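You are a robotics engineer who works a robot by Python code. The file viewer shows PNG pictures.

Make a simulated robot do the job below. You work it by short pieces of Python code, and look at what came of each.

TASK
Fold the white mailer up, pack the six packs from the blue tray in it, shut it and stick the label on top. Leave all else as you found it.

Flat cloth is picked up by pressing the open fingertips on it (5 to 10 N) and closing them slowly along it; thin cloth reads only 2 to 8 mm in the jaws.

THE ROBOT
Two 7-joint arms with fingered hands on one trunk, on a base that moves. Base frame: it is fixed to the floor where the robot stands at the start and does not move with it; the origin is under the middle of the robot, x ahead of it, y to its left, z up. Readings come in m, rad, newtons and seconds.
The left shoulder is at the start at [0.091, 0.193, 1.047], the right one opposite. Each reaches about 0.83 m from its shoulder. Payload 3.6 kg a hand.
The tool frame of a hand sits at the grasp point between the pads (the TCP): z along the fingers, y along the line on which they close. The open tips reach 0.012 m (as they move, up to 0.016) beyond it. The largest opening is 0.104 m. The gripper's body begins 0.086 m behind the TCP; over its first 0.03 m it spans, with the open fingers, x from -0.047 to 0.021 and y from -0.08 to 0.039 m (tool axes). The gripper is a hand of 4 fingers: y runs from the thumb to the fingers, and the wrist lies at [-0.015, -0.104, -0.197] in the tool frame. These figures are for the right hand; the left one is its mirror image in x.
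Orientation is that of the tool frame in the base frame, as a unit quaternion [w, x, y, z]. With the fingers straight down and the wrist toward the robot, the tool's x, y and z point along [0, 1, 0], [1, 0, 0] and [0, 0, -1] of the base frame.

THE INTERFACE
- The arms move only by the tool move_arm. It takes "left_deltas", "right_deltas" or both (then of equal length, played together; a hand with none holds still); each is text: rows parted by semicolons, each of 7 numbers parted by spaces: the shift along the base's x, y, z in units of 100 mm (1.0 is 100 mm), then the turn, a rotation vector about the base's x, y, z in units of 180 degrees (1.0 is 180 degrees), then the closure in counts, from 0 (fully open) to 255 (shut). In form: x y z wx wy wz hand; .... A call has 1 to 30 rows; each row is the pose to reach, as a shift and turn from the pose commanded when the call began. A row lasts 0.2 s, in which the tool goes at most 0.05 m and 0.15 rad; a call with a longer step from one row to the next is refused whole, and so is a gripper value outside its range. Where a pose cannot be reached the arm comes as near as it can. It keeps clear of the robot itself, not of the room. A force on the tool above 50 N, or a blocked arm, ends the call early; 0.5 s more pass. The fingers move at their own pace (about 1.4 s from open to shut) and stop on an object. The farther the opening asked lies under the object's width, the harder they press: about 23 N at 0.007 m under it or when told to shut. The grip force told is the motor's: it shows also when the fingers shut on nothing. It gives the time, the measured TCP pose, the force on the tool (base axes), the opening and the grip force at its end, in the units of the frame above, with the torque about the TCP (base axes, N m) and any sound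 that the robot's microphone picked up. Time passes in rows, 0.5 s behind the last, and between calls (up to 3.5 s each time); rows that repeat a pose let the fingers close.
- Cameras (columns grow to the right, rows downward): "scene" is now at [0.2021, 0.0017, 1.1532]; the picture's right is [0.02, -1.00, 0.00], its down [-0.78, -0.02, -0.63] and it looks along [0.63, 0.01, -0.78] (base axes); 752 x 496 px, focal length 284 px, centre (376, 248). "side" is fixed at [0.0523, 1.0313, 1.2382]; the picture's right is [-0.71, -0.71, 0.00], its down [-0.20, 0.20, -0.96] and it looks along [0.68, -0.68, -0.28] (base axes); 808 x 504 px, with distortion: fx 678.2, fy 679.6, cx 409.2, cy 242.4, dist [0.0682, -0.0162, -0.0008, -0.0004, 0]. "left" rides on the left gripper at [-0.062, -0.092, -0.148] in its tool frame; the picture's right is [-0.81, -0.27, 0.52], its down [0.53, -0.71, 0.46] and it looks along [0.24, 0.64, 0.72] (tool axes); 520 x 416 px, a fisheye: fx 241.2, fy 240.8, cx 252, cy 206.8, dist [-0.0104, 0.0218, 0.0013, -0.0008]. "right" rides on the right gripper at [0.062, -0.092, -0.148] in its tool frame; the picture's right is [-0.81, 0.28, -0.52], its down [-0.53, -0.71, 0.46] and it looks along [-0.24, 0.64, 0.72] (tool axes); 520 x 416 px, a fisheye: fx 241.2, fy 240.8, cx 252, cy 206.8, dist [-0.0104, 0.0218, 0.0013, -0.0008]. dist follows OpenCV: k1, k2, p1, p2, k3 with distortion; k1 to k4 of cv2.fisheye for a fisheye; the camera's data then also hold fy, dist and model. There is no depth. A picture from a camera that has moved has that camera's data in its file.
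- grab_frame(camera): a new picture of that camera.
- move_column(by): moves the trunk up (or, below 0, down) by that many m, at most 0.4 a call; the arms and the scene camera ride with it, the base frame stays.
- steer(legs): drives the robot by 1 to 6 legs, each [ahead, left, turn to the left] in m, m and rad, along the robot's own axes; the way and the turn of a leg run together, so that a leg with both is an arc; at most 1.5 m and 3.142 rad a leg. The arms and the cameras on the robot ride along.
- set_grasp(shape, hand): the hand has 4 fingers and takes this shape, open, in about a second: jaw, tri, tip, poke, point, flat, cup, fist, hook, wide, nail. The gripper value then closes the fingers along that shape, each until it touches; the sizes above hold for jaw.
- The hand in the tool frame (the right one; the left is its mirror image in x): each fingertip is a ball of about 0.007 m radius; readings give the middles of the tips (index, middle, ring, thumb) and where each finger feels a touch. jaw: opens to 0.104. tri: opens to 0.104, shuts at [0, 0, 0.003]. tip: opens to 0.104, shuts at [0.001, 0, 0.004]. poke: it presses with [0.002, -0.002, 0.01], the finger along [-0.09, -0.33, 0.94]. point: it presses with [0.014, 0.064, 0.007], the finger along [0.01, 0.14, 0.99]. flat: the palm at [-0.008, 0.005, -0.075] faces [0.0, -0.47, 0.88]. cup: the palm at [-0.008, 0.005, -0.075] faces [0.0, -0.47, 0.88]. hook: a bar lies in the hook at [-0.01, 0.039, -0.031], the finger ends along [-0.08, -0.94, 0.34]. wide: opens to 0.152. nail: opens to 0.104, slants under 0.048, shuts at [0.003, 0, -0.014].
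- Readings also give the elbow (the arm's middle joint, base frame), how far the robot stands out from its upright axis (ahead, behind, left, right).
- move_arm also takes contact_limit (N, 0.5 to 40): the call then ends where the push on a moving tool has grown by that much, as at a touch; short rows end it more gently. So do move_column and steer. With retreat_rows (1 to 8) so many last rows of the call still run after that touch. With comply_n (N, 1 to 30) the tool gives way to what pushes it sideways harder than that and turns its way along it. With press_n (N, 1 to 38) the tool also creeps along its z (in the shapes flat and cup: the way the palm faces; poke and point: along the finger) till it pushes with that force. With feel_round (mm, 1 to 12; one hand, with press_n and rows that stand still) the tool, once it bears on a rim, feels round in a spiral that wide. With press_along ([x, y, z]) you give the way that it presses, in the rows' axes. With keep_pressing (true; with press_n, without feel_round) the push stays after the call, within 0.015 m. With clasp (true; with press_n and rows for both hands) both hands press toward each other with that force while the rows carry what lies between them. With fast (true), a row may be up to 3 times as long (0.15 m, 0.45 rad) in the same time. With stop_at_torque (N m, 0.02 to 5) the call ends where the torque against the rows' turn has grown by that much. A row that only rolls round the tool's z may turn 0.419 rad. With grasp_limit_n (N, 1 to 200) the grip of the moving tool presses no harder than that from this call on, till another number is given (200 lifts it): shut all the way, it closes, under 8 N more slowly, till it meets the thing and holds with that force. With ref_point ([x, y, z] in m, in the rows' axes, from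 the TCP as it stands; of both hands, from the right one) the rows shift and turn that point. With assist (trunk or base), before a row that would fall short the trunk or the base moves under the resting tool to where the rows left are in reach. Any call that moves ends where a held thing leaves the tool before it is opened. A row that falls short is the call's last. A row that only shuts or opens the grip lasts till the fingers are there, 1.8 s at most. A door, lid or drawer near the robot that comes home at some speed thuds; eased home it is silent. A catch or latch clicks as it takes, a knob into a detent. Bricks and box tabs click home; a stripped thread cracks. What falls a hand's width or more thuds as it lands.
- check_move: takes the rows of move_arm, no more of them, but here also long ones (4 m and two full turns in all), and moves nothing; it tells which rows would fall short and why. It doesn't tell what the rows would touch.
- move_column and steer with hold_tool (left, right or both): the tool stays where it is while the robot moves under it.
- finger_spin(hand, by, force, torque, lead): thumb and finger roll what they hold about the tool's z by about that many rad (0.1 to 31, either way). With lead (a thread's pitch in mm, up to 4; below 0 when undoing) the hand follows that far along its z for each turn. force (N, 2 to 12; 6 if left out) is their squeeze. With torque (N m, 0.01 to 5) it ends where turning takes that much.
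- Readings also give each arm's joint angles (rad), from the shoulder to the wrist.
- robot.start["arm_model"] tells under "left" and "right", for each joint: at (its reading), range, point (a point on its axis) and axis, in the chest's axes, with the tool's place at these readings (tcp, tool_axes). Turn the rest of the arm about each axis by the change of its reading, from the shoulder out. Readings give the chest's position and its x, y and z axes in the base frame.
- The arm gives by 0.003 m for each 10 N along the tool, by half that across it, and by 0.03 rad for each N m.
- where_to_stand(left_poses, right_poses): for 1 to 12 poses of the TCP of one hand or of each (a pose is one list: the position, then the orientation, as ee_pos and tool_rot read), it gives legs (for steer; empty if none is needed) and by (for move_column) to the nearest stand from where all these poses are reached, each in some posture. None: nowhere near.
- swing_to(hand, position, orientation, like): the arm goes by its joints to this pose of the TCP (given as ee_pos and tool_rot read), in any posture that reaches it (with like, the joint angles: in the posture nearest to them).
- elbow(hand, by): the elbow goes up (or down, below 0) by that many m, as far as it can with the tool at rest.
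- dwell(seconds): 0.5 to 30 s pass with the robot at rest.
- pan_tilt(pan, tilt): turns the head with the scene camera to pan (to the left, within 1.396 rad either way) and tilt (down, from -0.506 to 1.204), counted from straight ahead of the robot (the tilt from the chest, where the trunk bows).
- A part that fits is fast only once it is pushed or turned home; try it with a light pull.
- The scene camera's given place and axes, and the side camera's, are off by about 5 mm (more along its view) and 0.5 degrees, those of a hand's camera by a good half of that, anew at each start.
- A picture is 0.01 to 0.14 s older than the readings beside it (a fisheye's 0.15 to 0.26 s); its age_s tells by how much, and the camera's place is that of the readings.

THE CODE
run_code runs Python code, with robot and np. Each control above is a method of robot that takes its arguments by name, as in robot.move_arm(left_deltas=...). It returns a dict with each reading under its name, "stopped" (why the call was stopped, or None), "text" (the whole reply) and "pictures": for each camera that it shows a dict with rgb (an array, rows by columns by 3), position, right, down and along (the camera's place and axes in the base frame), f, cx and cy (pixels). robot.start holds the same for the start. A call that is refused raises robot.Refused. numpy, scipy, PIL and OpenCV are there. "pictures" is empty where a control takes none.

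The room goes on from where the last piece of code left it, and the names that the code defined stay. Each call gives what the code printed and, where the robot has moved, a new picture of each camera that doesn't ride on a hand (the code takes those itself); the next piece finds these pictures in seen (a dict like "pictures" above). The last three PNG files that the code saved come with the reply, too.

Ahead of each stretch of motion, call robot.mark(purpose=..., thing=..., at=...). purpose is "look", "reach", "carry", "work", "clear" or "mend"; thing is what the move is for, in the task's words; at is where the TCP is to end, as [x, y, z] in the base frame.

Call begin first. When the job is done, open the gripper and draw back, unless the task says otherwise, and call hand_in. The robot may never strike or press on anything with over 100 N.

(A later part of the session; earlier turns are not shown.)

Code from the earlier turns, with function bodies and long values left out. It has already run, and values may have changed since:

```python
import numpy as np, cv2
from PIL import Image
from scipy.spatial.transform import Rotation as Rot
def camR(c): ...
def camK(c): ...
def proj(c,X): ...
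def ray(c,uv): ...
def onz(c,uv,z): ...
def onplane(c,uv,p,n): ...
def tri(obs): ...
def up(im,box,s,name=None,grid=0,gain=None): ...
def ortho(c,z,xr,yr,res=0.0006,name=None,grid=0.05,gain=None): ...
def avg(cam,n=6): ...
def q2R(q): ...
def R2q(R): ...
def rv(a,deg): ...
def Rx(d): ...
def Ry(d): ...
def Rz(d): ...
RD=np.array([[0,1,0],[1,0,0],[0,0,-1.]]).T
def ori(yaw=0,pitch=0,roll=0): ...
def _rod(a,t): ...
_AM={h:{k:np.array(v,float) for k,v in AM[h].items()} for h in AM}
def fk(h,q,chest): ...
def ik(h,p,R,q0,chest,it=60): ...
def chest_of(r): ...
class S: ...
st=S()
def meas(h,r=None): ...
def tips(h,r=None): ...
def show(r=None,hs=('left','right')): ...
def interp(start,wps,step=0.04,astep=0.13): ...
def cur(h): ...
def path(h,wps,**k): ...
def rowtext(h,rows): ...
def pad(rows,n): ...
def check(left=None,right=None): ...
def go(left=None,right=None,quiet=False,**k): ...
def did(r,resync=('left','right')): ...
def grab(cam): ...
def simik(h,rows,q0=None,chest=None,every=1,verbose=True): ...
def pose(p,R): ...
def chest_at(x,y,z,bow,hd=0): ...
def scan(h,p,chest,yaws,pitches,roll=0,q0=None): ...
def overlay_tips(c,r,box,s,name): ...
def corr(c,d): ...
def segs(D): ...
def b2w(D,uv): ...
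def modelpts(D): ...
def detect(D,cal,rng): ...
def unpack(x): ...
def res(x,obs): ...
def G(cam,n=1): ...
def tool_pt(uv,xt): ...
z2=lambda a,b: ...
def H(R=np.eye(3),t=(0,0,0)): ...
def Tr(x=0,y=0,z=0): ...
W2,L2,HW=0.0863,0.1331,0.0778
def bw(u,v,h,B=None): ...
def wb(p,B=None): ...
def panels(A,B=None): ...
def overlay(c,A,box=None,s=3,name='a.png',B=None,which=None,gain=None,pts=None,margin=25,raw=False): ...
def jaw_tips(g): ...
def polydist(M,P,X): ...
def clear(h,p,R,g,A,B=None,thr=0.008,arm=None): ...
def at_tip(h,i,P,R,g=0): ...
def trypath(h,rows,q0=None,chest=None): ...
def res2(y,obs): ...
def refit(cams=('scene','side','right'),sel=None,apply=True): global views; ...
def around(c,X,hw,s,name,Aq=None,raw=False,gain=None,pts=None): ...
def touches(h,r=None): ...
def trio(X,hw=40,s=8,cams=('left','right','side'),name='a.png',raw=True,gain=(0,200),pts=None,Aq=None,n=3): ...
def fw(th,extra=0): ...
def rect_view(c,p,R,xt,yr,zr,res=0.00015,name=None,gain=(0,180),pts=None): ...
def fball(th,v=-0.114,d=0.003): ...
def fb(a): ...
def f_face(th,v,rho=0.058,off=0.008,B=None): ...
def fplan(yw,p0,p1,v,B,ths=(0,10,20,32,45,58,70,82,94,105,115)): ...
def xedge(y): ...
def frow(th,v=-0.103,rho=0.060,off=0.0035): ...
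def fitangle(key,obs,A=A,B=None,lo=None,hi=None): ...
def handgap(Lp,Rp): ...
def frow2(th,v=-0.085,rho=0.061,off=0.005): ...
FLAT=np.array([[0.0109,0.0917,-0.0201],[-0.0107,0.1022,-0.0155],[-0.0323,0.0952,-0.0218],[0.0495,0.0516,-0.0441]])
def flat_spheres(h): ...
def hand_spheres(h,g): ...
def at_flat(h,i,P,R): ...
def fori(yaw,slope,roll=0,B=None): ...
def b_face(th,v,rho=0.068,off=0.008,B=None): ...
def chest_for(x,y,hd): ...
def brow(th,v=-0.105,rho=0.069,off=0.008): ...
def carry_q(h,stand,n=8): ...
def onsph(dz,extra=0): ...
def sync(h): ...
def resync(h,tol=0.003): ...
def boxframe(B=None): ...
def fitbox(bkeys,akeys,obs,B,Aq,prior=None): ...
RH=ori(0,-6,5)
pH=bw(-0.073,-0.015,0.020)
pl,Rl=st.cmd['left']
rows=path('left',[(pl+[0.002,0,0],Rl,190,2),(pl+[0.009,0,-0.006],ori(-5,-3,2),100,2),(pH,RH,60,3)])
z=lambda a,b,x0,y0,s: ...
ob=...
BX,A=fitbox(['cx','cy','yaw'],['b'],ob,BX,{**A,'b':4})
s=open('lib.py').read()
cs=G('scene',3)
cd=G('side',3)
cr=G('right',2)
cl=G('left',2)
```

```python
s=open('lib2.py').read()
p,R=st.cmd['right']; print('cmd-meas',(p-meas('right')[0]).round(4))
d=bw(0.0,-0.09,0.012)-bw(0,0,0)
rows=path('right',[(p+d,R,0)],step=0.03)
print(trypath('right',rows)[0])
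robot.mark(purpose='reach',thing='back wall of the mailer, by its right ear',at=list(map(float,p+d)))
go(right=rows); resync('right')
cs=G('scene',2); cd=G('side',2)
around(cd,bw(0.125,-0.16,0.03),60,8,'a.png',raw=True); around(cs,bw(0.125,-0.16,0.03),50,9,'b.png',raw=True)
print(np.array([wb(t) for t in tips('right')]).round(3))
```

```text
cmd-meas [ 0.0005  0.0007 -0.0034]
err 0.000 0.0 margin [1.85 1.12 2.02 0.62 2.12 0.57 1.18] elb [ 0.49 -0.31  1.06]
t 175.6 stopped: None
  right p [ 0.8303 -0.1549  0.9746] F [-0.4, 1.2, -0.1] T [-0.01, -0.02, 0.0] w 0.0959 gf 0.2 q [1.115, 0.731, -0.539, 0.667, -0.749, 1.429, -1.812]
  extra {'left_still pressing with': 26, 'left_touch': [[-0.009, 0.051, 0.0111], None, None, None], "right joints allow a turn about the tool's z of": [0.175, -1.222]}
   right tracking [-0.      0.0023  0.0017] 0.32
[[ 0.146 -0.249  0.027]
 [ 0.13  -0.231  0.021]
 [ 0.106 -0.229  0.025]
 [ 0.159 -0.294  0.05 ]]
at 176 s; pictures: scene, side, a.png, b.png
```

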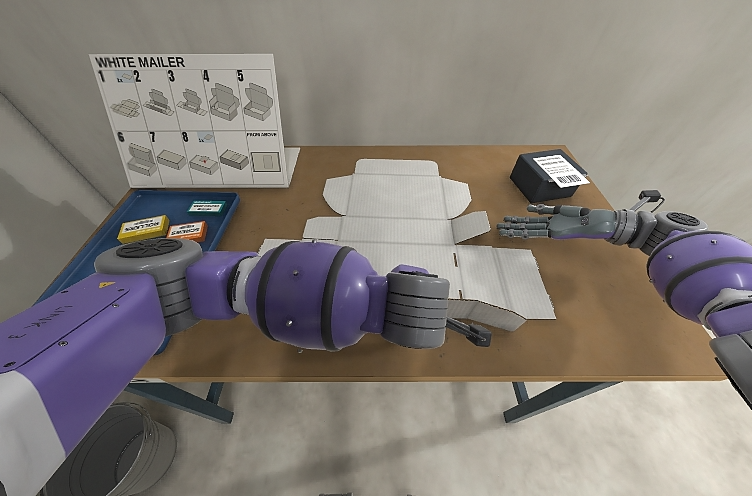

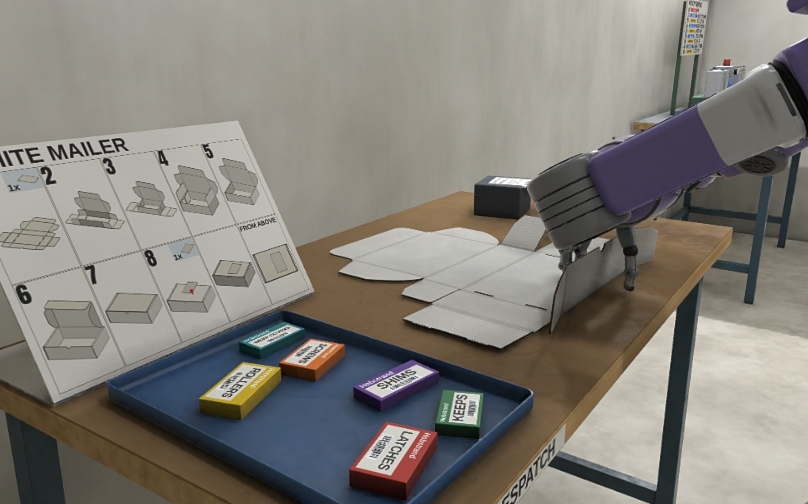

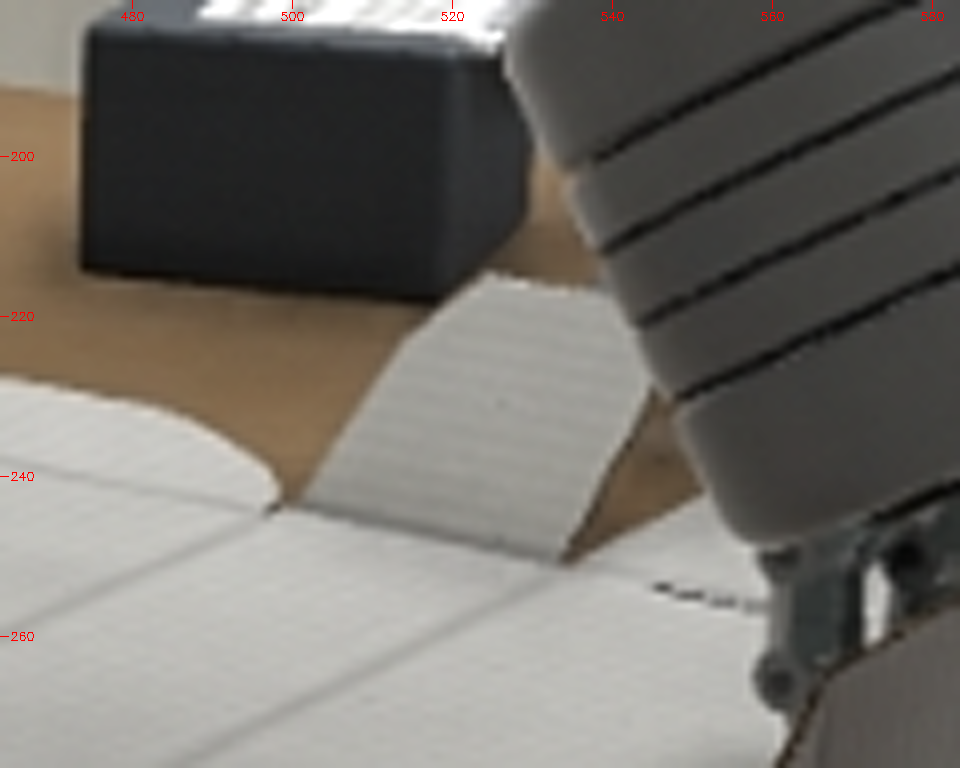

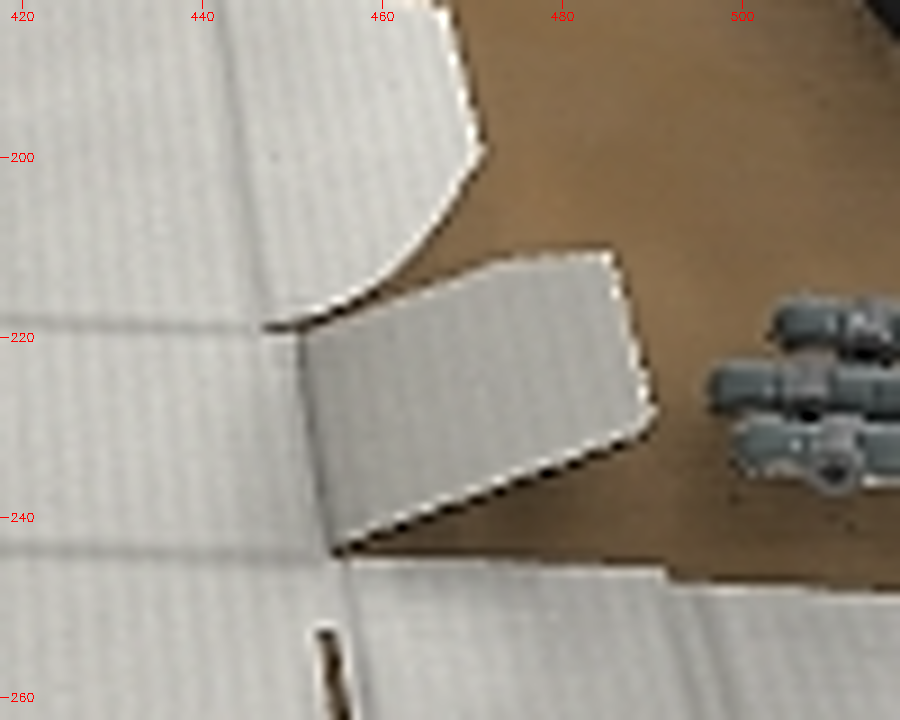

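```python
obs=[(cs,'ebr',3,(485.2,210.5)),(cs,'ebr',4,(490.2,228.8)),(cd,'ebr',3,(524.5,214.5)),(cs,'ebr',0,(454.5,243.5)),(cd,'ebr',0,(534,250.8)),(cd,'ebr',1,(501,243))]
Bn,An=fitbox([],['ebr'],obs,BX,A)
A['ebr']=An['ebr']
overlay(cs,A,s=3,name='a.png')
# look back at the log of the front-wall fold
for r in st.log:
    print(r['time'],r['stopped'],np.round(r['right_ee_pos'],3),r['right_contact_force'],'|',np.round(r['left_ee_pos'],3),r['left_contact_force'])
```

```text
{} {'ebr': 37.9} [ 0.3 -0.7  0.6  0.6 -0.7 -0.2 -0.3 -0.  -0.8  0.3 -0.8  1.2]
3.3 None [ 0.457 -0.142  1.055] [-0.4, 0.4, 0.6] | [0.466 0.252 1.058] [0.1, -0.6, -0.1]
5.2 None [ 0.576 -0.095  1.055] [-0.1, 0.2, 0.5] | [0.587 0.301 1.062] [-0.1, -0.3, 0.9]
7.9 None [0.534 0.019 0.883] [-0.6, 0.3, -0.2] | [0.647 0.121 0.866] [0.3, 1.7, 1.2]
10.0 None [0.534 0.02  0.884] [-0.3, 0.1, -0.1] | [0.65  0.118 0.865] [0.6, -3.0, 14.8]
11.5 None [0.532 0.021 0.872] [-0.6, -0.5, 0.1] | [0.648 0.12  0.865] [-0.8, 2.7, 14.8]
13.1 None [0.543 0.02  0.872] [-2.2, 0.2, 3.2] | [0.648 0.122 0.866] [-0.8, 3.0, 13.7]
14.1 None [0.534 0.021 0.871] [0.5, 0.0, 7.9] | [0.648 0.122 0.864] [-0.7, 3.2, 13.3]
15.5 None [0.545 0.019 0.871] [-6.6, -0.5, 3.7] | [0.647 0.12  0.865] [0.6, 1.6, 14.7]
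19.3 None [0.554 0.018 0.896] [-0.6, -0.2, -0.7] | [0.649 0.118 0.864] [0.2, -3.4, 12.8]
21.2 None [ 0.501 -0.062  0.854] [-0.4, 1.3, 4.2] | [0.647 0.119 0.866] [0.1, -1.1, 13.7]
23.3 None [ 0.527 -0.062  0.89 ] [0.3, 0.3, -0.1] | [0.649 0.119 0.864] [0.9, -0.2, 13.7]
25.8 None [ 0.457 -0.061  0.892] [0.2, -0.5, -0.6] | [0.649 0.119 0.864] [3.4, -0.8, 14.1]
30.3 None [0.411 0.005 0.89 ] [0.5, -0.5, 0.3] | [0.654 0.113 0.864] [-0.1, 2.2, 6.6]
33.4 None [0.411 0.005 0.89 ] [-0.4, 0.1, -0.2] | [0.607 0.112 0.863] [5.5, -2.2, 12.5]
41.4 None [0.411 0.006 0.89 ] [-0.1, 0.3, 0.8] | [0.659 0.116 0.862] [-2.0, 2.5, 7.4]
43.0 None [0.411 0.006 0.89 ] [-0.4, -0.1, -0.9] | [0.66  0.115 0.862] [-0.5, 3.3, 9.3]
46.5 None [0.411 0.005 0.89 ] [0.5, 0.5, 0.1] | [0.612 0.115 0.863] [6.9, 2.1, 18.0]
68.0 None [ 0.483 -0.121  0.889] [1.0, -0.4, 0.2] | [0.65  0.108 0.864] [0.3, -1.6, 3.5]
69.6 None [ 0.481 -0.121  0.891] [-0.6, -0.1, 0.0] | [0.649 0.108 0.865] [0.1, 1.8, 19.3]
72.1 stopped in row 7 (right hand): the force on the tool changed by as much as was asked; the commanded pose now lies on the row's line, as far along as the tool got [ 0.491 -0.118  0.892] [-0.2, -0.1, 0.5] | [0.649 0.108 0.866] [-2.2, 2.5, 17.7]
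75.2 None [ 0.497 -0.119  0.914] [-19.3, -10.9, 1.1] | [0.65  0.108 0.866] [-0.9, 2.1, 17.6]
76.7 None [ 0.501 -0.117  0.922] [-0.1, -0.5, -1.6] | [0.65  0.107 0.865] [-0.8, 1.1, 17.4]
78.0 stopped in row 3 (left hand): the held thing left the tool; the commanded pose is now the measured one [ 0.503 -0.101  0.918] [-0.1, -0.4, -2.5] | [0.65  0.107 0.863] [-0.4, 1.2, 19.7]
89.8 None [ 0.549 -0.01   0.957] [-3.3, -0.1, -2.9] | [0.651 0.108 0.865] [1.7, -0.9, 18.1]
91.9 None [ 0.55  -0.009  0.959] [-3.4, 1.8, -0.4] | [0.651 0.104 0.865] [-0.4, -1.4, 29.6]
93.8 None [0.599 0.001 0.96 ] [-7.6, -1.5, 1.3] | [0.653 0.105 0.866] [1.5, -1.2, 29.9]
96.8 None [0.564 0.004 0.96 ] [-1.8, 1.1, 0.8] | [0.652 0.108 0.866] [0.0, 4.6, 28.3]
98.2 None [0.542 0.004 0.946] [-0.1, 1.4, -0.3] | [0.653 0.108 0.866] [0.3, 4.5, 29.1]
104.8 None [0.537 0.016 0.944] [0.2, 0.0, -0.1] | [0.684 0.133 0.864] [-2.7, -2.4, 18.0]
106.8 None [0.538 0.015 0.945] [0.0, -0.3, -0.4] | [0.684 0.133 0.864] [-3.5, -4.1, 27.5]
110.1 None [0.635 0.012 0.934] [-22.5, -4.2, 38.7] | [0.683 0.136 0.865] [7.9, -0.3, 25.5]
119.4 None [0.556 0.018 0.961] [-0.2, 0.2, 0.6] | [0.683 0.134 0.865] [-1.4, -1.0, 28.0]
129.8 None [ 0.53  -0.235  1.029] [0.8, 0.3, -0.3] | [0.685 0.135 0.865] [1.3, -0.3, 28.0]
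133.6 None [ 0.537 -0.233  1.029] [1.1, 0.0, 0.7] | [0.684 0.133 0.865] [-3.5, -1.3, 29.5]
137.4 None [ 0.538 -0.233  1.03 ] [-0.3, -0.6, -0.5] | [0.58  0.063 0.945] [0.9, -0.1, -0.7]
141.2 None [ 0.718 -0.163  1.028] [-0.4, -0.1, 0.4] | [0.579 0.061 0.945] [-0.2, 0.3, 0.6]
144.8 None [ 0.834 -0.176  0.964] [0.6, 1.2, -0.6] | [0.58  0.058 0.896] [0.1, -0.4, 0.4]
146.7 None [ 0.834 -0.176  0.964] [-0.6, 0.3, -1.0] | [0.562 0.056 0.996] [-0.2, 0.4, -1.4]
148.1 None [ 0.833 -0.177  0.962] [0.6, -0.7, -0.1] | [0.566 0.061 0.995] [0.0, 1.0, -0.2]
150.0 None [ 0.816 -0.066  0.964] [-0.3, 0.5, -1.4] | [0.569 0.061 1.025] [-0.1, 0.8, -0.7]
152.2 None [ 0.816 -0.066  0.964] [0.7, -0.9, -0.8] | [0.566 0.059 0.898] [-0.2, -0.2, 1.6]
155.0 None [ 0.816 -0.067  0.964] [1.0, 0.3, -1.0] | [0.582 0.059 0.873] [-1.5, 0.4, 3.0]
157.4 None [ 0.817 -0.069  0.964] [0.1, -1.7, -0.9] | [0.585 0.059 0.867] [2.4, 1.4, 27.2]
175.6 None [ 0.83  -0.155  0.975] [-0.4, 1.2, -0.1] | [0.586 0.06  0.866] [2.2, 2.5, 27.1]
at 176 s; pictures: a.png
```

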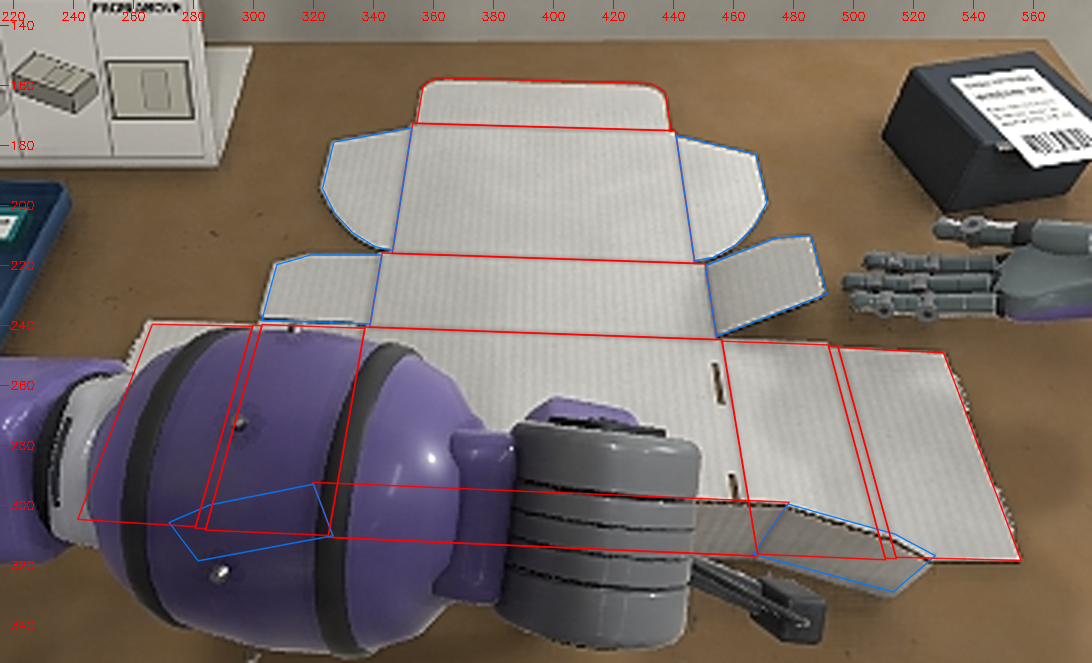

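```python
print(_AM['right']['range'].round(2).T, _AM['left']['range'].round(2).T)
ch=chest_of(st.r)
for h in ('left','right'):
    p_,R_,pts,axs=fk(h,np.array(st.r[h+'_joint angles']),ch); print(h,pts.round(3),p_.round(3))
SH={h:fk(h,np.array(st.r[h+'_joint angles']),ch)[2][1] for h in ('left','right')}
def wrist(h,p,R): return p+R@np.array([-0.015 if h=='right' else 0.015,-0.104,-0.197])
def brow2(th,B,v=-0.10,rho=0.066,off=0.008):
    R=fori(np.interp(th,[0,30,80,150],[-96,-94,-84,-82]),np.interp(th,[0,15,45,90,140],[14,16,24,35,50]),0,B); return (at_flat('right',2,b_face(th,v,rho,off,B),R),R,0)
for cx,cy,yw in [(0.668,0.091,8),(0.64,0.08,4),(0.63,0.08,0),(0.61,0.08,0),(0.60,0.08,-4)]:
    B=dict(cx=cx,cy=cy,yaw=yw,z=0.852)
    rows=[brow2(t,B) for t in range(15,146,10)]
    print(B,[round(float(np.linalg.norm(wrist('right',p,R)-SH['right'])),3) for p,R,g in rows[::2]],trypath('right',rows)[0])
    c=bw(-0.0815,-0.293,0,B); print('   corner over edge',round(0.483-0.2085*c[1]-c[0],3),'L wrist dist',np.linalg.norm(wrist('left',bw(-0.0863,-0.02,0.04,B),ori(yw-13))-SH['left']).round(3))
```

```text
[[-1.15 -0.4  -2.57  0.03 -2.86 -2.01 -3.  ]
 [ 2.97  2.57  2.57  2.51  2.86  2.01  3.  ]] [[-1.15 -0.4  -2.57  0.03 -2.86 -2.01 -3.  ]
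 [ 2.97  2.57  2.57  2.51  2.86  2.01  3.  ]]
left [[0.233 0.172 1.224]
 [0.222 0.239 1.224]
 [0.293 0.279 1.177]
 [0.468 0.346 1.062]
 [0.492 0.253 1.053]
 [0.49  0.058 1.069]
 [0.522 0.061 1.024]] [0.586 0.058 0.867]
right [[ 0.274 -0.074  1.224]
 [ 0.285 -0.141  1.224]
 [ 0.34  -0.196  1.171]
 [ 0.493 -0.307  1.058]
 [ 0.573 -0.342  1.017]
 [ 0.761 -0.368  0.968]
 [ 0.775 -0.315  0.961]] [ 0.831 -0.156  0.975]
{'cx': 0.668, 'cy': 0.091, 'yaw': 8, 'z': 0.852} [0.654, 0.635, 0.621, 0.604, 0.577, 0.547, 0.521] err 0.024 7.7 margin [1.34 0.76 1.33 0.16 1.89 0.3  1.11] elb [ 0.53 -0.31  1.13]
   corner over edge -0.101 L wrist dist 0.332
{'cx': 0.64, 'cy': 0.08, 'yaw': 4, 'z': 0.852} [0.614, 0.593, 0.578, 0.561, 0.533, 0.503, 0.477] err 0.007 1.2 margin [1.57 0.78 1.6  0.07 1.73 0.34 0.97] elb [ 0.49 -0.34  1.1 ]
   corner over edge -0.051 L wrist dist 0.31
{'cx': 0.63, 'cy': 0.08, 'yaw': 0, 'z': 0.852} [0.587, 0.566, 0.55, 0.533, 0.505, 0.475, 0.45] err 0.000 0.0 margin [1.77 0.97 1.67 0.62 1.69 0.56 1.14] elb [ 0.47 -0.36  1.1 ]
   corner over edge -0.021 L wrist dist 0.296
{'cx': 0.61, 'cy': 0.08, 'yaw': 0, 'z': 0.852} [0.57, 0.549, 0.532, 0.514, 0.486, 0.456, 0.431] err 0.000 0.0 margin [1.82 1.04 1.7  0.73 1.67 0.64 1.18] elb [ 0.46 -0.37  1.1 ]
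   corner over edge -0.001 L wrist dist 0.282
{'cx': 0.6, 'cy': 0.08, 'yaw': -4, 'z': 0.852} [0.544, 0.521, 0.504, 0.486, 0.458, 0.429, 0.404] err 0.000 0.0 margin [1.91 1.13 1.73 0.61 1.64 0.78 1.21] elb [ 0.44 -0.38  1.11]
   corner over edge 0.028 L wrist dist 0.269
at 176 s; pictures: none, as the robot has not moved
```

```python
def e_pt(nm,rho,d,off,Aq=None,B=None,**kw):
    Aq={**(Aq or A),**kw}; M=panels(Aq,B)[nm][0]; sx=1 if nm[1]=='b' else -1; sy=1 if nm[2]=='l' else -1
    return (M@[sx*rho,sy*d,off,1])[:3]
p,R=st.cmd['right']
print([wb(p+R@t).round(3) for t in FLAT])
w=[(at_flat('right',1,bw(0.128,-0.222,0.062),R),R,0),(at_flat('right',1,bw(0.127,-0.195,0.066),R),R,0)]
for e in (40,30,20,10,3,-0.8,-0.8): w.append((at_flat('right',1,e_pt('ebr',0.041,0.070,0.0085,ebr=e),R),R,0))
R2=fori(-102,20); w+= [(at_flat('right',1,bw(0.135,-0.205,0.03),R),R,0),(at_flat('right',2,bw(0.125,-0.235,0.03),R2),R2,0)]
rows=path('right',w,step=0.025)
print(len(rows),trypath('right',rows)[0])
for i,(p_,R_,g_) in enumerate(rows): print(i,wb(p_+R_@FLAT[1]).round(3),clear('right',p_,R_,0,A,thr=0.003), np.linalg.norm(wrist('right',p_,R_)-SH['right']).round(3))
for r in st.log[-10:]:
    Rl=q2R(r['left_tool_rot']); print(r['time'],Rot.from_matrix(Rl@RD.T).as_euler('ZYX',degrees=True).round(1),r['left_width'],r['left_gripper_force'],np.round(r['left_fingertips'],4).tolist())
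```

```text
[array([ 0.146, -0.247,  0.031]), array([ 0.13 , -0.23 ,  0.025]), array([ 0.106, -0.23 ,  0.027]), array([ 0.166, -0.3  ,  0.054])]
14 err 0.017 5.3 margin [1.57 0.98 1.82 0.16 2.06 0.35 1.04] elb [ 0.55 -0.26  1.1 ]
0 [ 0.129 -0.226  0.043]  0.576
1 [ 0.128 -0.222  0.062]  0.566
2 [ 0.128 -0.209  0.064]  0.558
3 [ 0.127 -0.195  0.066]  0.55
4 [ 0.127 -0.178  0.052] index/ebr:-1 middle/ebr:-2 ring/ebr:1 0.548
5 [ 0.127 -0.186  0.043] index/ebr:0 middle/ebr:-7 ring/ebr:-7 0.556
6 [ 0.127 -0.192  0.032] ring/ebr:3 0.563
7 [ 0.127 -0.197  0.021]  0.571
8 [ 0.127 -0.199  0.013]  0.575
9 [ 0.127 -0.2    0.008]  0.578
10 [ 0.127 -0.2    0.008]  0.578
11 [ 0.135 -0.205  0.03 ]  0.576
12 [ 0.141 -0.218  0.028]  0.608
13 [ 0.148 -0.231  0.027]  0.64
137.4 [ 2.8  0.5 -0.3] 0.0504 0.1 [[-0.0064, 0.0317, 0.0035], [0.0109, 0.0317, 0.0041], [0.0274, 0.0332, 0.0012], [-0.0006, -0.0334, 0.0028]]
141.2 [ 2.3  0.5 -0.2] 0.0505 0.1 [[-0.0064, 0.0317, 0.0035], [0.0109, 0.0317, 0.0041], [0.0276, 0.0328, -0.0002], [-0.0006, -0.0334, 0.0028]]
144.8 [ 2.3 -0.2  0.2] 0.0 23.0 [[-0.0106, 0.0041, 0.0035], [0.0105, 0.0049, 0.0027], [0.0264, 0.0043, -0.0006], [-0.0012, -0.0077, 0.0027]]
146.7 [ 2.3  5.  -4.8] 0.0 22.8 [[-0.0055, 0.0071, 0.0035], [0.0107, 0.0044, 0.003], [0.0268, 0.0012, -0.0007], [-0.0023, -0.0057, 0.0025]]
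148.1 [-11.1   5.9  -0.2] 0.0 23.1 [[-0.0055, 0.0071, 0.0035], [0.0107, 0.0044, 0.003], [0.0268, 0.0012, -0.0007], [-0.0023, -0.0057, 0.0025]]
150.0 [-11.2   7.9  -0.2] 0.0 22.6 [[-0.0055, 0.0071, 0.0035], [0.0106, 0.0044, 0.0041], [0.0268, 0.0012, -0.0007], [-0.0011, -0.0058, 0.0016]]
152.2 [-10.1   0.7  -0.1] 0.0 23.8 [[-0.0049, 0.0072, 0.0046], [0.0106, 0.0044, 0.0041], [0.0272, 0.0018, 0.0006], [0.0003, -0.0063, 0.0023]]
155.0 [0.2 5.8 5.1] 0.077 0.0 [[-0.0055, 0.049, 0.0024], [0.0107, 0.0457, 0.0047], [0.0273, 0.0463, 0.0002], [0.0, -0.0471, 0.0028]]
157.4 [0.5 2.7 4.6] 0.0779 0.0 [[-0.0055, 0.0482, 0.0045], [0.0112, 0.045, 0.0037], [0.0269, 0.0472, 0.0007], [0.0006, -0.0476, 0.0033]]
175.6 [0.5 2.5 4.3] 0.079 0.1 [[-0.0063, 0.0463, 0.0031], [0.0111, 0.0472, 0.0045], [0.0269, 0.0472, 0.0007], [0.0006, -0.0476, 0.0033]]
at 176 s; pictures: none, as the robot has not moved
```

```python
R1=fori(-105,33)
w=[(at_flat('right',1,bw(0.128,-0.220,0.060),R),R,0),(at_flat('right',1,bw(0.127,-0.192,0.068),R1),R1,0)]
for e in (38,28,18,9,2,-0.8,-0.8): w.append((at_flat('right',1,e_pt('ebr',0.041,0.070,0.0085,ebr=e),R1),R1,0))
w2=[(at_flat('right',1,bw(0.125,-0.208,0.028),R1),R1,0),(at_flat('right',1,bw(0.118,-0.228,0.045),R1),R1,0)]
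rows=path('right',w,step=0.025); rows2=interp(rows[-1],w2,step=0.025)
s_,o=trypath('right',rows+rows2); print(len(rows),s_,[round(a[0][3],2) for a in o])
print([clear('right',p_,R_,0,{**A,'ebr':0},thr=0.004) for p_,R_,g_ in rows[-3:]+rows2])
robot.mark(purpose='work',thing='right back ear of the mailer, pressed flat',at=list(map(float,rows[-1][0])))
r=go(right=rows); print(np.array([wb(t) for t in tips('right')]).round(4))
cd=G('side',1); around(cd,bw(0.125,-0.16,0.02),60,8,'a.png',raw=True)
```

```text
12 err 0.000 0.0 margin [1.72 1.14 1.84 0.75 1.94 0.61 1.25] elb [ 0.5  -0.33  1.09] [np.float64(0.79), np.float64(0.9), np.float64(0.95), np.float64(0.99), np.float64(1.01), np.float64(1.01), np.float64(0.96), np.float64(0.9), np.float64(0.85), np.float64(0.8), np.float64(0.79), np.float64(0.79), np.float64(0.85), np.float64(0.86), np.float64(0.87)]
['middle/ebr:3', 'middle/ebr:-0 middle/table:3', 'middle/ebr:-0 middle/table:3', '', '', '']
t 178.5 stopped: None
  right p [ 0.8319 -0.1026  0.9638] F [-0.1, -1.6, 3.0] T [-0.04, 0.05, -0.01] w 0.0959 gf 0.1 q [1.218, 0.726, -0.686, 0.785, -0.944, 1.372, -1.674]
  extra {'left_still pressing with': 26, 'left_touch': [[-0.01, 0.0508, 0.0107], None, None, None], 'right_touch': [None, [-0.0101, 0.111, -0.0152], None, None], "right joints allow a turn about the tool's z of": [0.175, -1.396]}
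[[ 0.1466 -0.2167  0.0133]
 [ 0.1272 -0.2006  0.0082]
 [ 0.1042 -0.2025  0.0108]
 [ 0.1666 -0.2541  0.0441]]
at 178 s; pictures: scene, side, a.png
```

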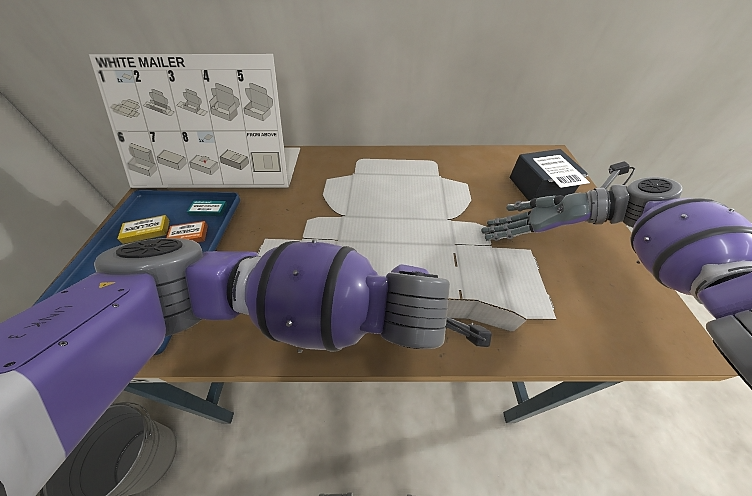

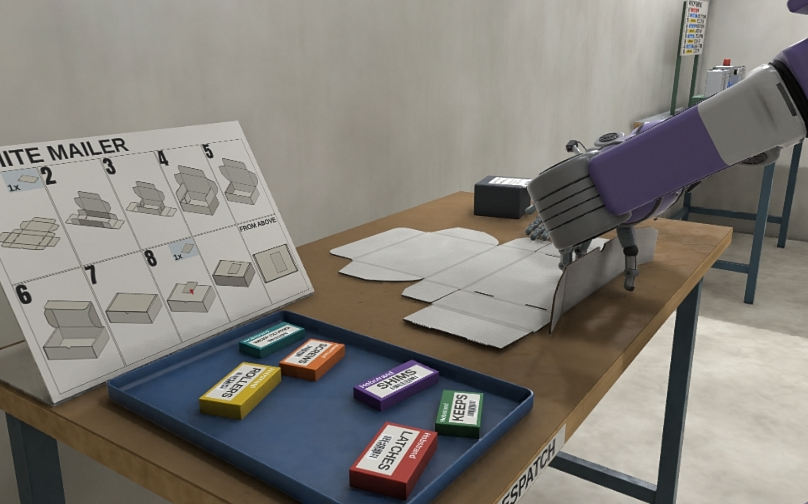

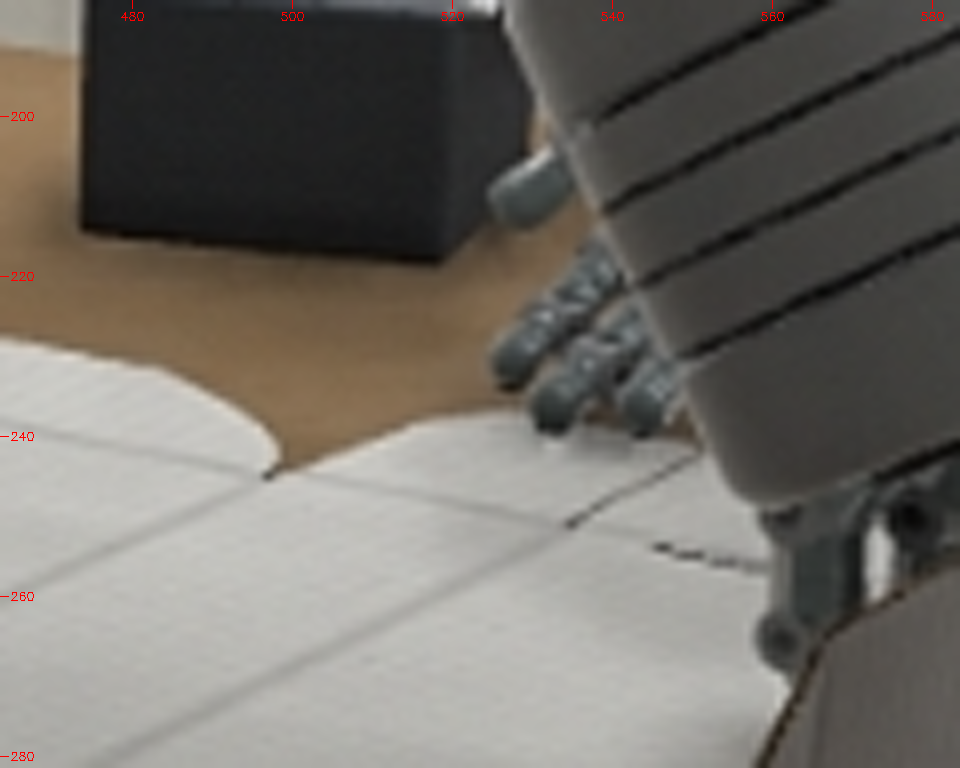

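```python
robot.mark(purpose='clear',thing='right back ear of the mailer',at=list(map(float,rows2[-1][0])))
r=go(right=rows2); resync('right')
cs=G('scene',3); cd=G('side',3)
a=around(cd,bw(0.125,-0.17,0.02),40,8,None,raw=True); b=around(cs,bw(0.125,-0.17,0.02),40,8,None,raw=True)
Image.fromarray(np.hstack([a[:500],b[:500]])).save('a.png'); print(a.shape,b.shape)
for e in (0,10,20,30): print(e,[proj(c,panels({**A,'ebr':e})['ebr'][2][[2,3,4]]).round(1).tolist() for c in (cd,cs)])
```

```text
t 179.6 stopped: None
  right p [ 0.826  -0.1297  1.0007] F [1.0, 0.0, 0.3] T [-0.02, 0.0, 0.0] w 0.0959 gf 0.0 q [1.227, 0.817, -0.663, 0.867, -0.92, 1.41, -1.606]
  extra {'left_still pressing with': 26, 'left_touch': [[-0.0095, 0.0512, 0.0112], [0.0066, 0.0479, 0.0121], None, None], "right joints allow a turn about the tool's z of": [0.175, -1.396]}
   right tracking [-0.0004  0.0021  0.0011] 0.39
(512, 640, 3) (512, 640, 3)
0 [[[515.2, 238.1], [526.3, 236.4], [552.2, 241.6]], [[474.7, 221.5], [486.5, 225.6], [491.5, 244.8]]]
10 [[[515.3, 233.5], [526.5, 229.9], [552.5, 234.9]], [[475.5, 218.6], [487.8, 221.4], [493.0, 240.7]]]
20 [[[514.9, 229.3], [526.0, 223.7], [552.1, 228.6]], [[475.5, 215.7], [488.1, 217.1], [493.3, 236.5]]]
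30 [[[514.2, 225.4], [525.0, 218.2], [551.3, 222.9]], [[474.8, 212.8], [487.1, 212.9], [492.4, 232.4]]]
at 180 s; pictures: scene, side, a.png
```

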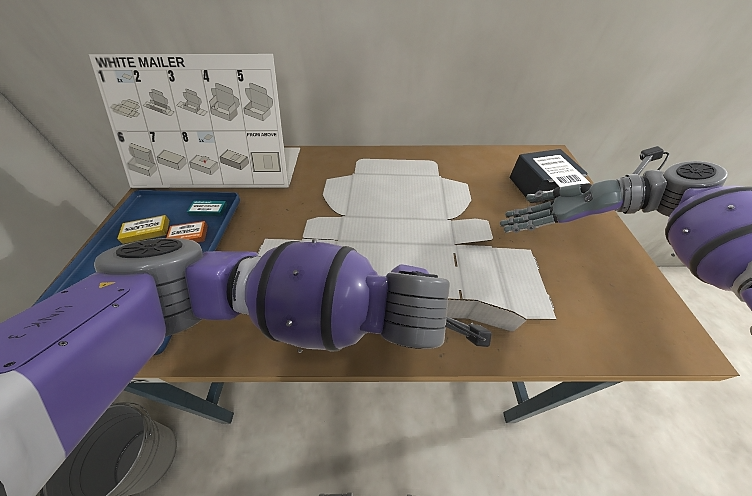

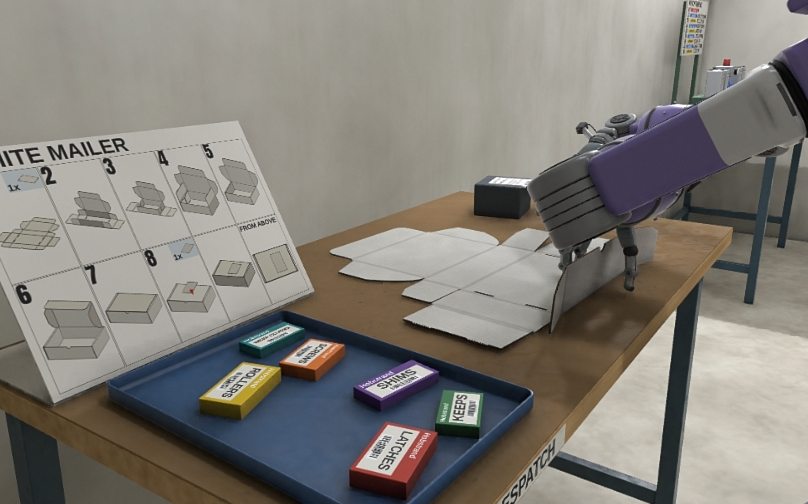

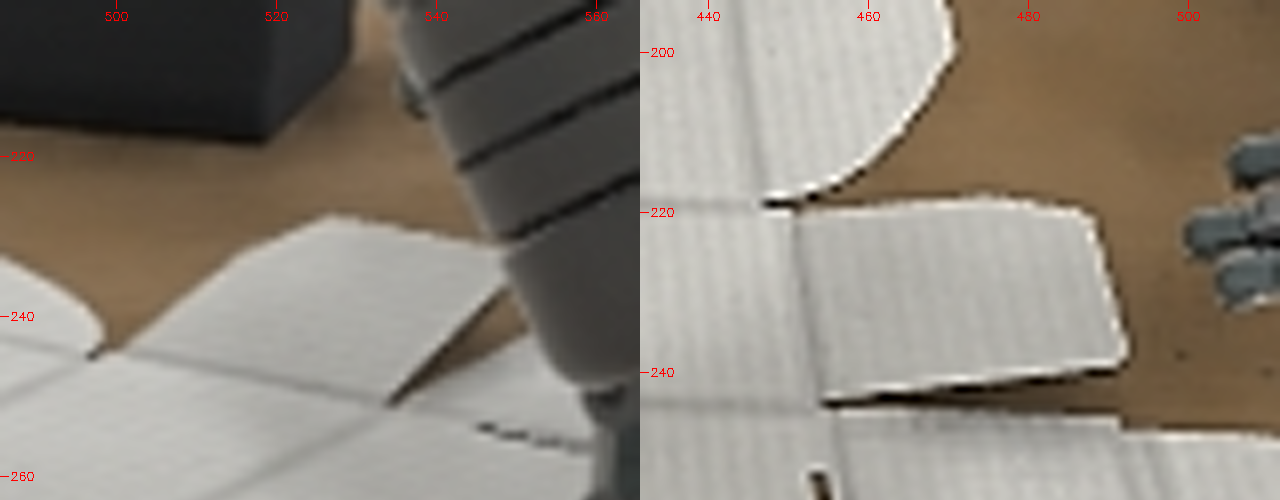

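```python
A['ebr']=14
ortho(cs,0.88,(0.38,1.0),(0.25,0.85),res=0.001,name='a.png'); ortho(cd,0.88,(0.38,1.0),(0.25,0.85),res=0.001,name='b.png')
refit(('scene','side'),sel=lambda P:P[0]>-0.07 and not(P[0]>0.08 and P[0]<0.17 and P[1]<-0.12),apply=False); print(BX)
```

```text
['scene'] 104 [0.6671 0.0926] 7.97 med 0.1
['side'] 104 [0.6672 0.0924] 7.75 med 0.11
['scene', 'side'] 208 [0.6671 0.0926] 7.92 med 0.11
{'cx': 0.6684326271212842, 'cy': 0.09143250621145459, 'yaw': 8.085902872599746, 'z': 0.852}
at 180 s; pictures: a.png, b.png
```

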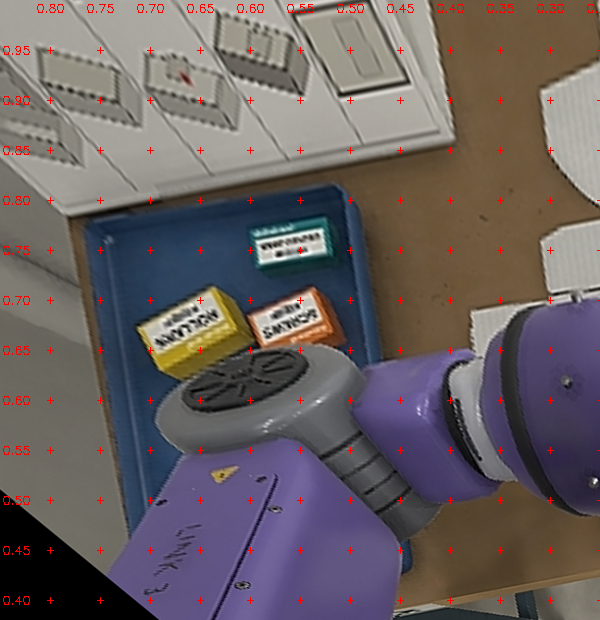

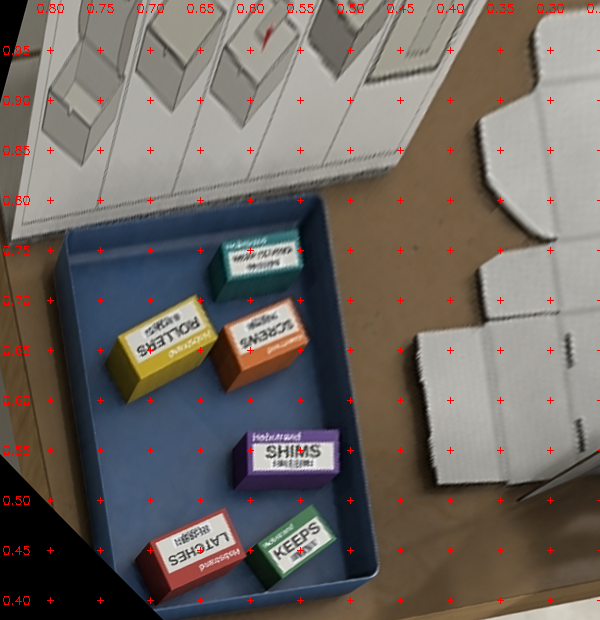

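```python
BX.update(cx=0.6671,cy=0.0926,yaw=7.92)
BT=dict(cx=0.597,cy=0.10,yaw=-4,z=0.852)
VP=-0.04
pL,RL=meas('left'); print('L cmd-meas',(st.cmd['left'][0]-pL).round(4)); st.cmd['left']=(pL,st.cmd['left'][1])
Pp=f_face(86,VP,0.046,0); Rp=ori(BX['yaw']-11.5)
ex=np.array([0,0,0.014])
rowsL=path('left',[(pL+ex+[0,0,0.006],None,70,2),(Pp+ex,Rp,140,4)],step=0.02)
Rw=fori(-100,28,0,BT); pw=at_flat('right',2,bw(0.15,-0.325,0.035,BT),Rw)
rowsR=path('right',[(pw,Rw,0,len(rowsL))])
print(len(rowsL),len(rowsR),trypath('left',rowsL)[0],trypath('right',rowsR)[0])
for p_,R_,g_ in rowsL: print(wb(p_-ex).round(3),clear('left',p_-ex,R_,g_,A))
print([clear('right',p_,R_,0,A) for p_,R_,g_ in rowsR],[np.linalg.norm(wrist('right',p_,R_)-SH['right']).round(3) for p_,R_,g_ in rowsR])
def tilted(B,beta):
    "box pose with the front crease kept over its flat place, the tuck's edge on the table"
    b=np.radians(beta); c=bw(-W2+W2*np.cos(b),0,(0.491-W2)*np.sin(b),B); return dict(cx=c[0],cy=c[1],z=c[2],yaw=B['yaw'],pitch=beta)
for beta in (13,15,17):
  for sl in (14,18):
    Bt=tilted(BT,beta); Ri=fori(-100,sl,0,BT); 
    print(beta,sl,[clear('right',at_flat('right',2,bw(0.152,v,0.014,BT),Ri),Ri,0,A,Bt,thr=0.015) for v in (-0.2,-0.15,-0.095)], np.linalg.norm(wrist('right',at_flat('right',2,bw(0.152,-0.2,0.014,BT),Ri),Ri)-SH['right']).round(3))
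```

```text
L cmd-meas [-0.0012 -0.0008 -0.0058]
6 6 err 0.000 0.0 margin [1.42 0.7  0.96 0.35 2.37 0.27 1.45] elb [0.49 0.35 1.1 ] err 0.000 0.0 margin [1.81 1.28 1.93 0.88 1.99 0.58 1.21] elb [ 0.42 -0.39  1.09]
[-0.085 -0.022  0.01 ] index/floor:-4 middle/floor:-3 ring/floor:2 index/table:-1 middle/table:-0 ring/table:5 thumb/table:5
[-0.085 -0.022  0.02 ] index/floor:6 middle/floor:7
[-0.086 -0.026  0.027] 
[-0.087 -0.031  0.033] 
[-0.088 -0.035  0.04 ] 
[-0.09  -0.04   0.046] 
['', '', '', '', '', ''] [np.float64(0.564), np.float64(0.56), np.float64(0.558), np.float64(0.556), np.float64(0.556), np.float64(0.557)]
13 14 ['index/table:13 middle/table:7 ring/table:9', 'thumb/dr:9 index/table:13 middle/table:7 ring/table:9', 'palm/ebr:8 index/dr:9 thumb/dr:-8 wrist/ir:14 index/table:13 middle/table:7 ring/table:9'] 0.547
13 18 ['index/table:13 middle/table:6 ring/table:9', 'thumb/dr:7 index/table:13 middle/table:6 ring/table:9', 'palm/ebr:-1 index/dr:5 middle/dr:13 thumb/dr:-8 index/table:13 middle/table:6 ring/table:9'] 0.537
15 14 ['index/table:13 middle/table:7 ring/table:9', 'thumb/dr:10 index/table:13 middle/table:7 ring/table:9', 'palm/ebr:14 index/dr:15 thumb/dr:-9 index/table:13 middle/table:7 ring/table:9'] 0.547
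15 18 ['index/table:13 middle/table:6 ring/table:9', 'thumb/dr:7 index/table:13 middle/table:6 ring/table:9', 'palm/ebr:5 index/dr:10 thumb/dr:-9 index/table:13 middle/table:6 ring/table:9'] 0.537
17 14 ['index/table:13 middle/table:7 ring/table:9', 'thumb/dr:12 index/table:13 middle/table:7 ring/table:9', 'thumb/dr:-6 index/table:13 middle/table:7 ring/table:9'] 0.547
17 18 ['index/table:13 middle/table:6 ring/table:9', 'thumb/dr:9 index/table:13 middle/table:6 ring/table:9', 'palm/ebr:12 thumb/dr:-10 index/table:13 middle/table:6 ring/table:9'] 0.537
at 180 s; pictures: none, as the robot has not moved
```

```python
robot.mark(purpose='reach',thing='front wall of the mailer',at=list(map(float,Pp)))
r=go(left=rowsL,right=rowsR); resync('left',0.0015); resync('right')
print(wb(meas('left')[0]).round(4),wb(Pp).round(4), Rot.from_matrix(meas('left')[1]@RD.T).as_euler('ZYX',degrees=True).round(1))
cs=G('scene',2); overlay(cs,A,s=3,name='a.png')
refit(('scene','side'),sel=lambda P:P[0]>-0.07 and not(P[0]>0.08 and P[0]<0.17 and P[1]<-0.12),apply=False)
for rl in (-14,14):
  for beta in (13,15):
    Bt=tilted(BT,beta); Ri=fori(-100,14,rl,BT); p_=at_flat('right',2,bw(0.152,-0.095,0.018,BT),Ri)
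    print(rl,beta,[wb(p_+Ri@t,BT).round(3).tolist() for t in FLAT],clear('right',p_,Ri,0,A,Bt,thr=0.015))
```

```text
t 181.3 stopped: None
  left p [0.5772 0.0425 0.9002] F [0.7, -0.5, 0.8] T [0.02, 0.0, 0.0] w 0.047 gf 0.0 q [1.44, 0.316, -1.524, 2.149, 0.48, -1.696, 1.45]
  right p [ 0.7528 -0.2578  0.9828] F [0.5, -1.1, -1.1] T [0.04, -0.02, 0.01] w 0.0959 gf 0.0 q [0.829, 1.1, -0.501, 0.981, -0.604, 1.424, -1.791]
  extra {"left joints allow a turn about the tool's z of": [4.189, -1.571], "right joints allow a turn about the tool's z of": [0.349, -1.396]}
   left tracking [-0.0068  0.0019 -0.0117] 3.26
   right tracking [ 0.0007 -0.0023 -0.0009] 0.55
[-0.0959 -0.0372  0.0482] [-0.0895 -0.04    0.0459] [-4.1  3.2  0.5]
['scene'] 91 [0.667  0.0925] 7.98 med 0.1
['side'] 105 [0.6673 0.0923] 7.75 med 0.1
['scene', 'side'] 197 [0.6671 0.0925] 7.93 med 0.1
-14 13 [[0.193, -0.1, 0.032], [0.174, -0.088, 0.021], [0.152, -0.095, 0.018], [0.221, -0.146, 0.06]] middle/ebr:13 thumb/ebr:12 palm/ebr:1 index/lid:3 middle/lid:14 index/dr:-3 middle/dr:9 thumb/dr:9 wrist/ir:12 ring/table:13
-14 15 [[0.193, -0.1, 0.032], [0.174, -0.088, 0.021], [0.152, -0.095, 0.018], [0.221, -0.146, 0.06]] thumb/ebr:12 palm/ebr:7 index/lid:10 index/dr:2 middle/dr:14 thumb/dr:4 palm/dr:14 wrist/ir:12 ring/table:13
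14 13 [[0.194, -0.106, 0.012], [0.174, -0.091, 0.011], [0.152, -0.095, 0.018], [0.225, -0.157, 0.022]] palm/ebr:5 thumb/dr:-3 index/table:7 middle/table:6 ring/table:13
14 15 [[0.194, -0.106, 0.012], [0.174, -0.091, 0.011], [0.152, -0.095, 0.018], [0.225, -0.157, 0.022]] palm/ebr:12 thumb/dr:2 index/table:7 middle/table:6 ring/table:13
at 181 s; pictures: scene, side, a.png
```

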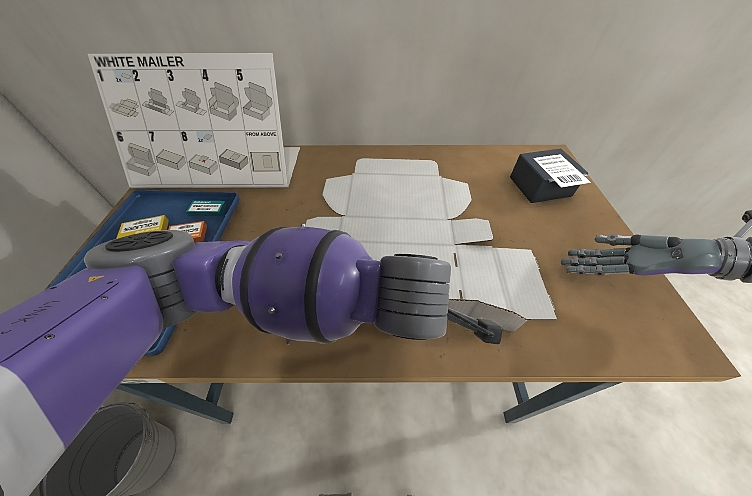

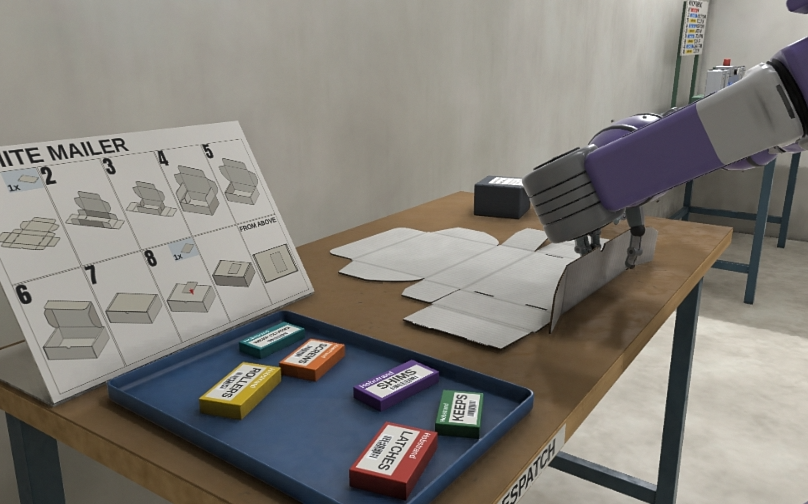

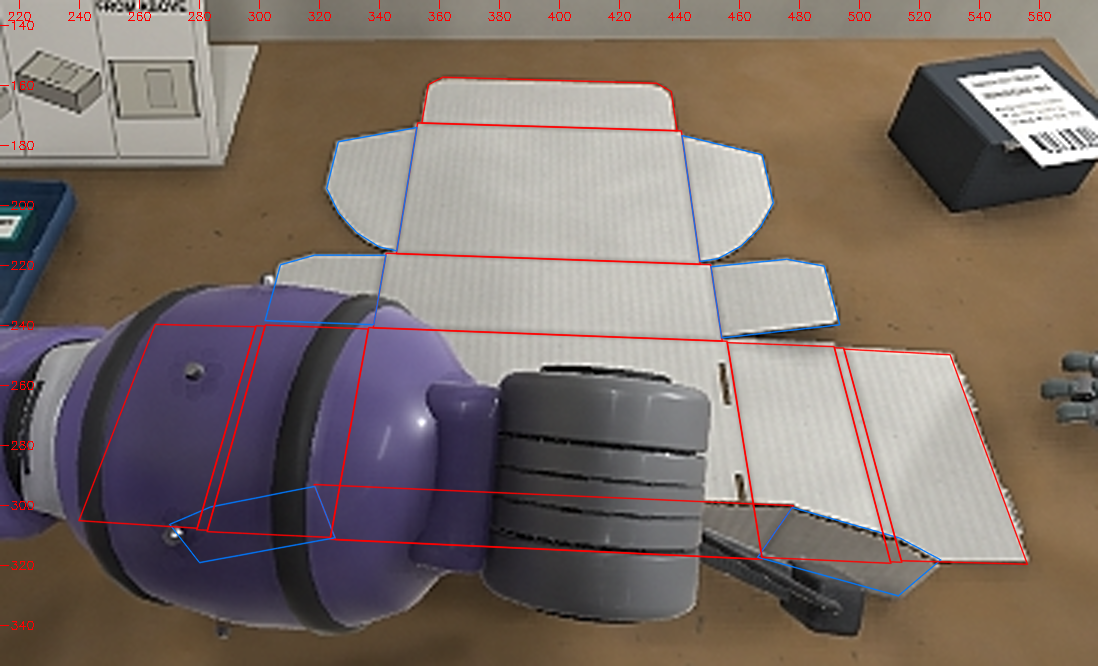

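```python
def Bmix(B0,B1,s): return {k:B0.get(k,0)*(1-s)+B1.get(k,0)*s for k in ('cx','cy','yaw','z')}
def rel(p,R,B): M=boxframe(B); return wb(p,B),M[:3,:3].T@R
def absol(pr,Rr,B): M=boxframe(B); return M[:3,:3]@pr+M[:3,3],M[:3,:3]@Rr
Pp=f_face(86,-0.038,0.046,0); Rp=ori(BX['yaw']-11.5); pr,Rr=rel(Pp,Rp,BX)
w=[(Pp,Rp,200,1),(Pp,Rp,255,1),(Pp,Rp,255,2)]
rows0=path('left',w)
BT2={**BT,'yaw':BT['yaw']-2.5}
rows1=[]
for s_,be in zip([0,.05,.15,.3,.45,.6,.75,.88,.96,1,1],[1.5,3.5,5.5,7.5,9.5,11.3,13,14.3,15.3,15.8,16]):
    Bs=tilted(Bmix(BX,BT,s_),be); p_,R_=absol(pr,Rr,Bs); rows1.append((p_,Rz(-2.5*s_)@R_,255))
print(trypath('left',rows0+rows1)[0],rows1[-1][0])
Rj=ori(BT['yaw'],-6,5); endp=at_tip('left',0,bw(-0.028,-0.045,0.009,BT),Rj,40)
check(left=rows0+rows1+interp(rows1[-1],[(*absol(pr,Rr,BT),255),(endp,Rj,40)]))
```

```text
err 0.000 0.0 margin [1.03 0.72 0.98 0.18 1.59 0.33 1.49] elb [0.49 0.39 1.22] [0.5178 0.0674 1.0323]
check: every row is in reach
left fingertips at the last pose, as now bent (base frame): [[0.547, 0.057, 0.861], [0.549, 0.074, 0.862], [0.551, 0.09, 0.867], [0.485, 0.068, 0.869]]
at 181 s; pictures: scene, side
```

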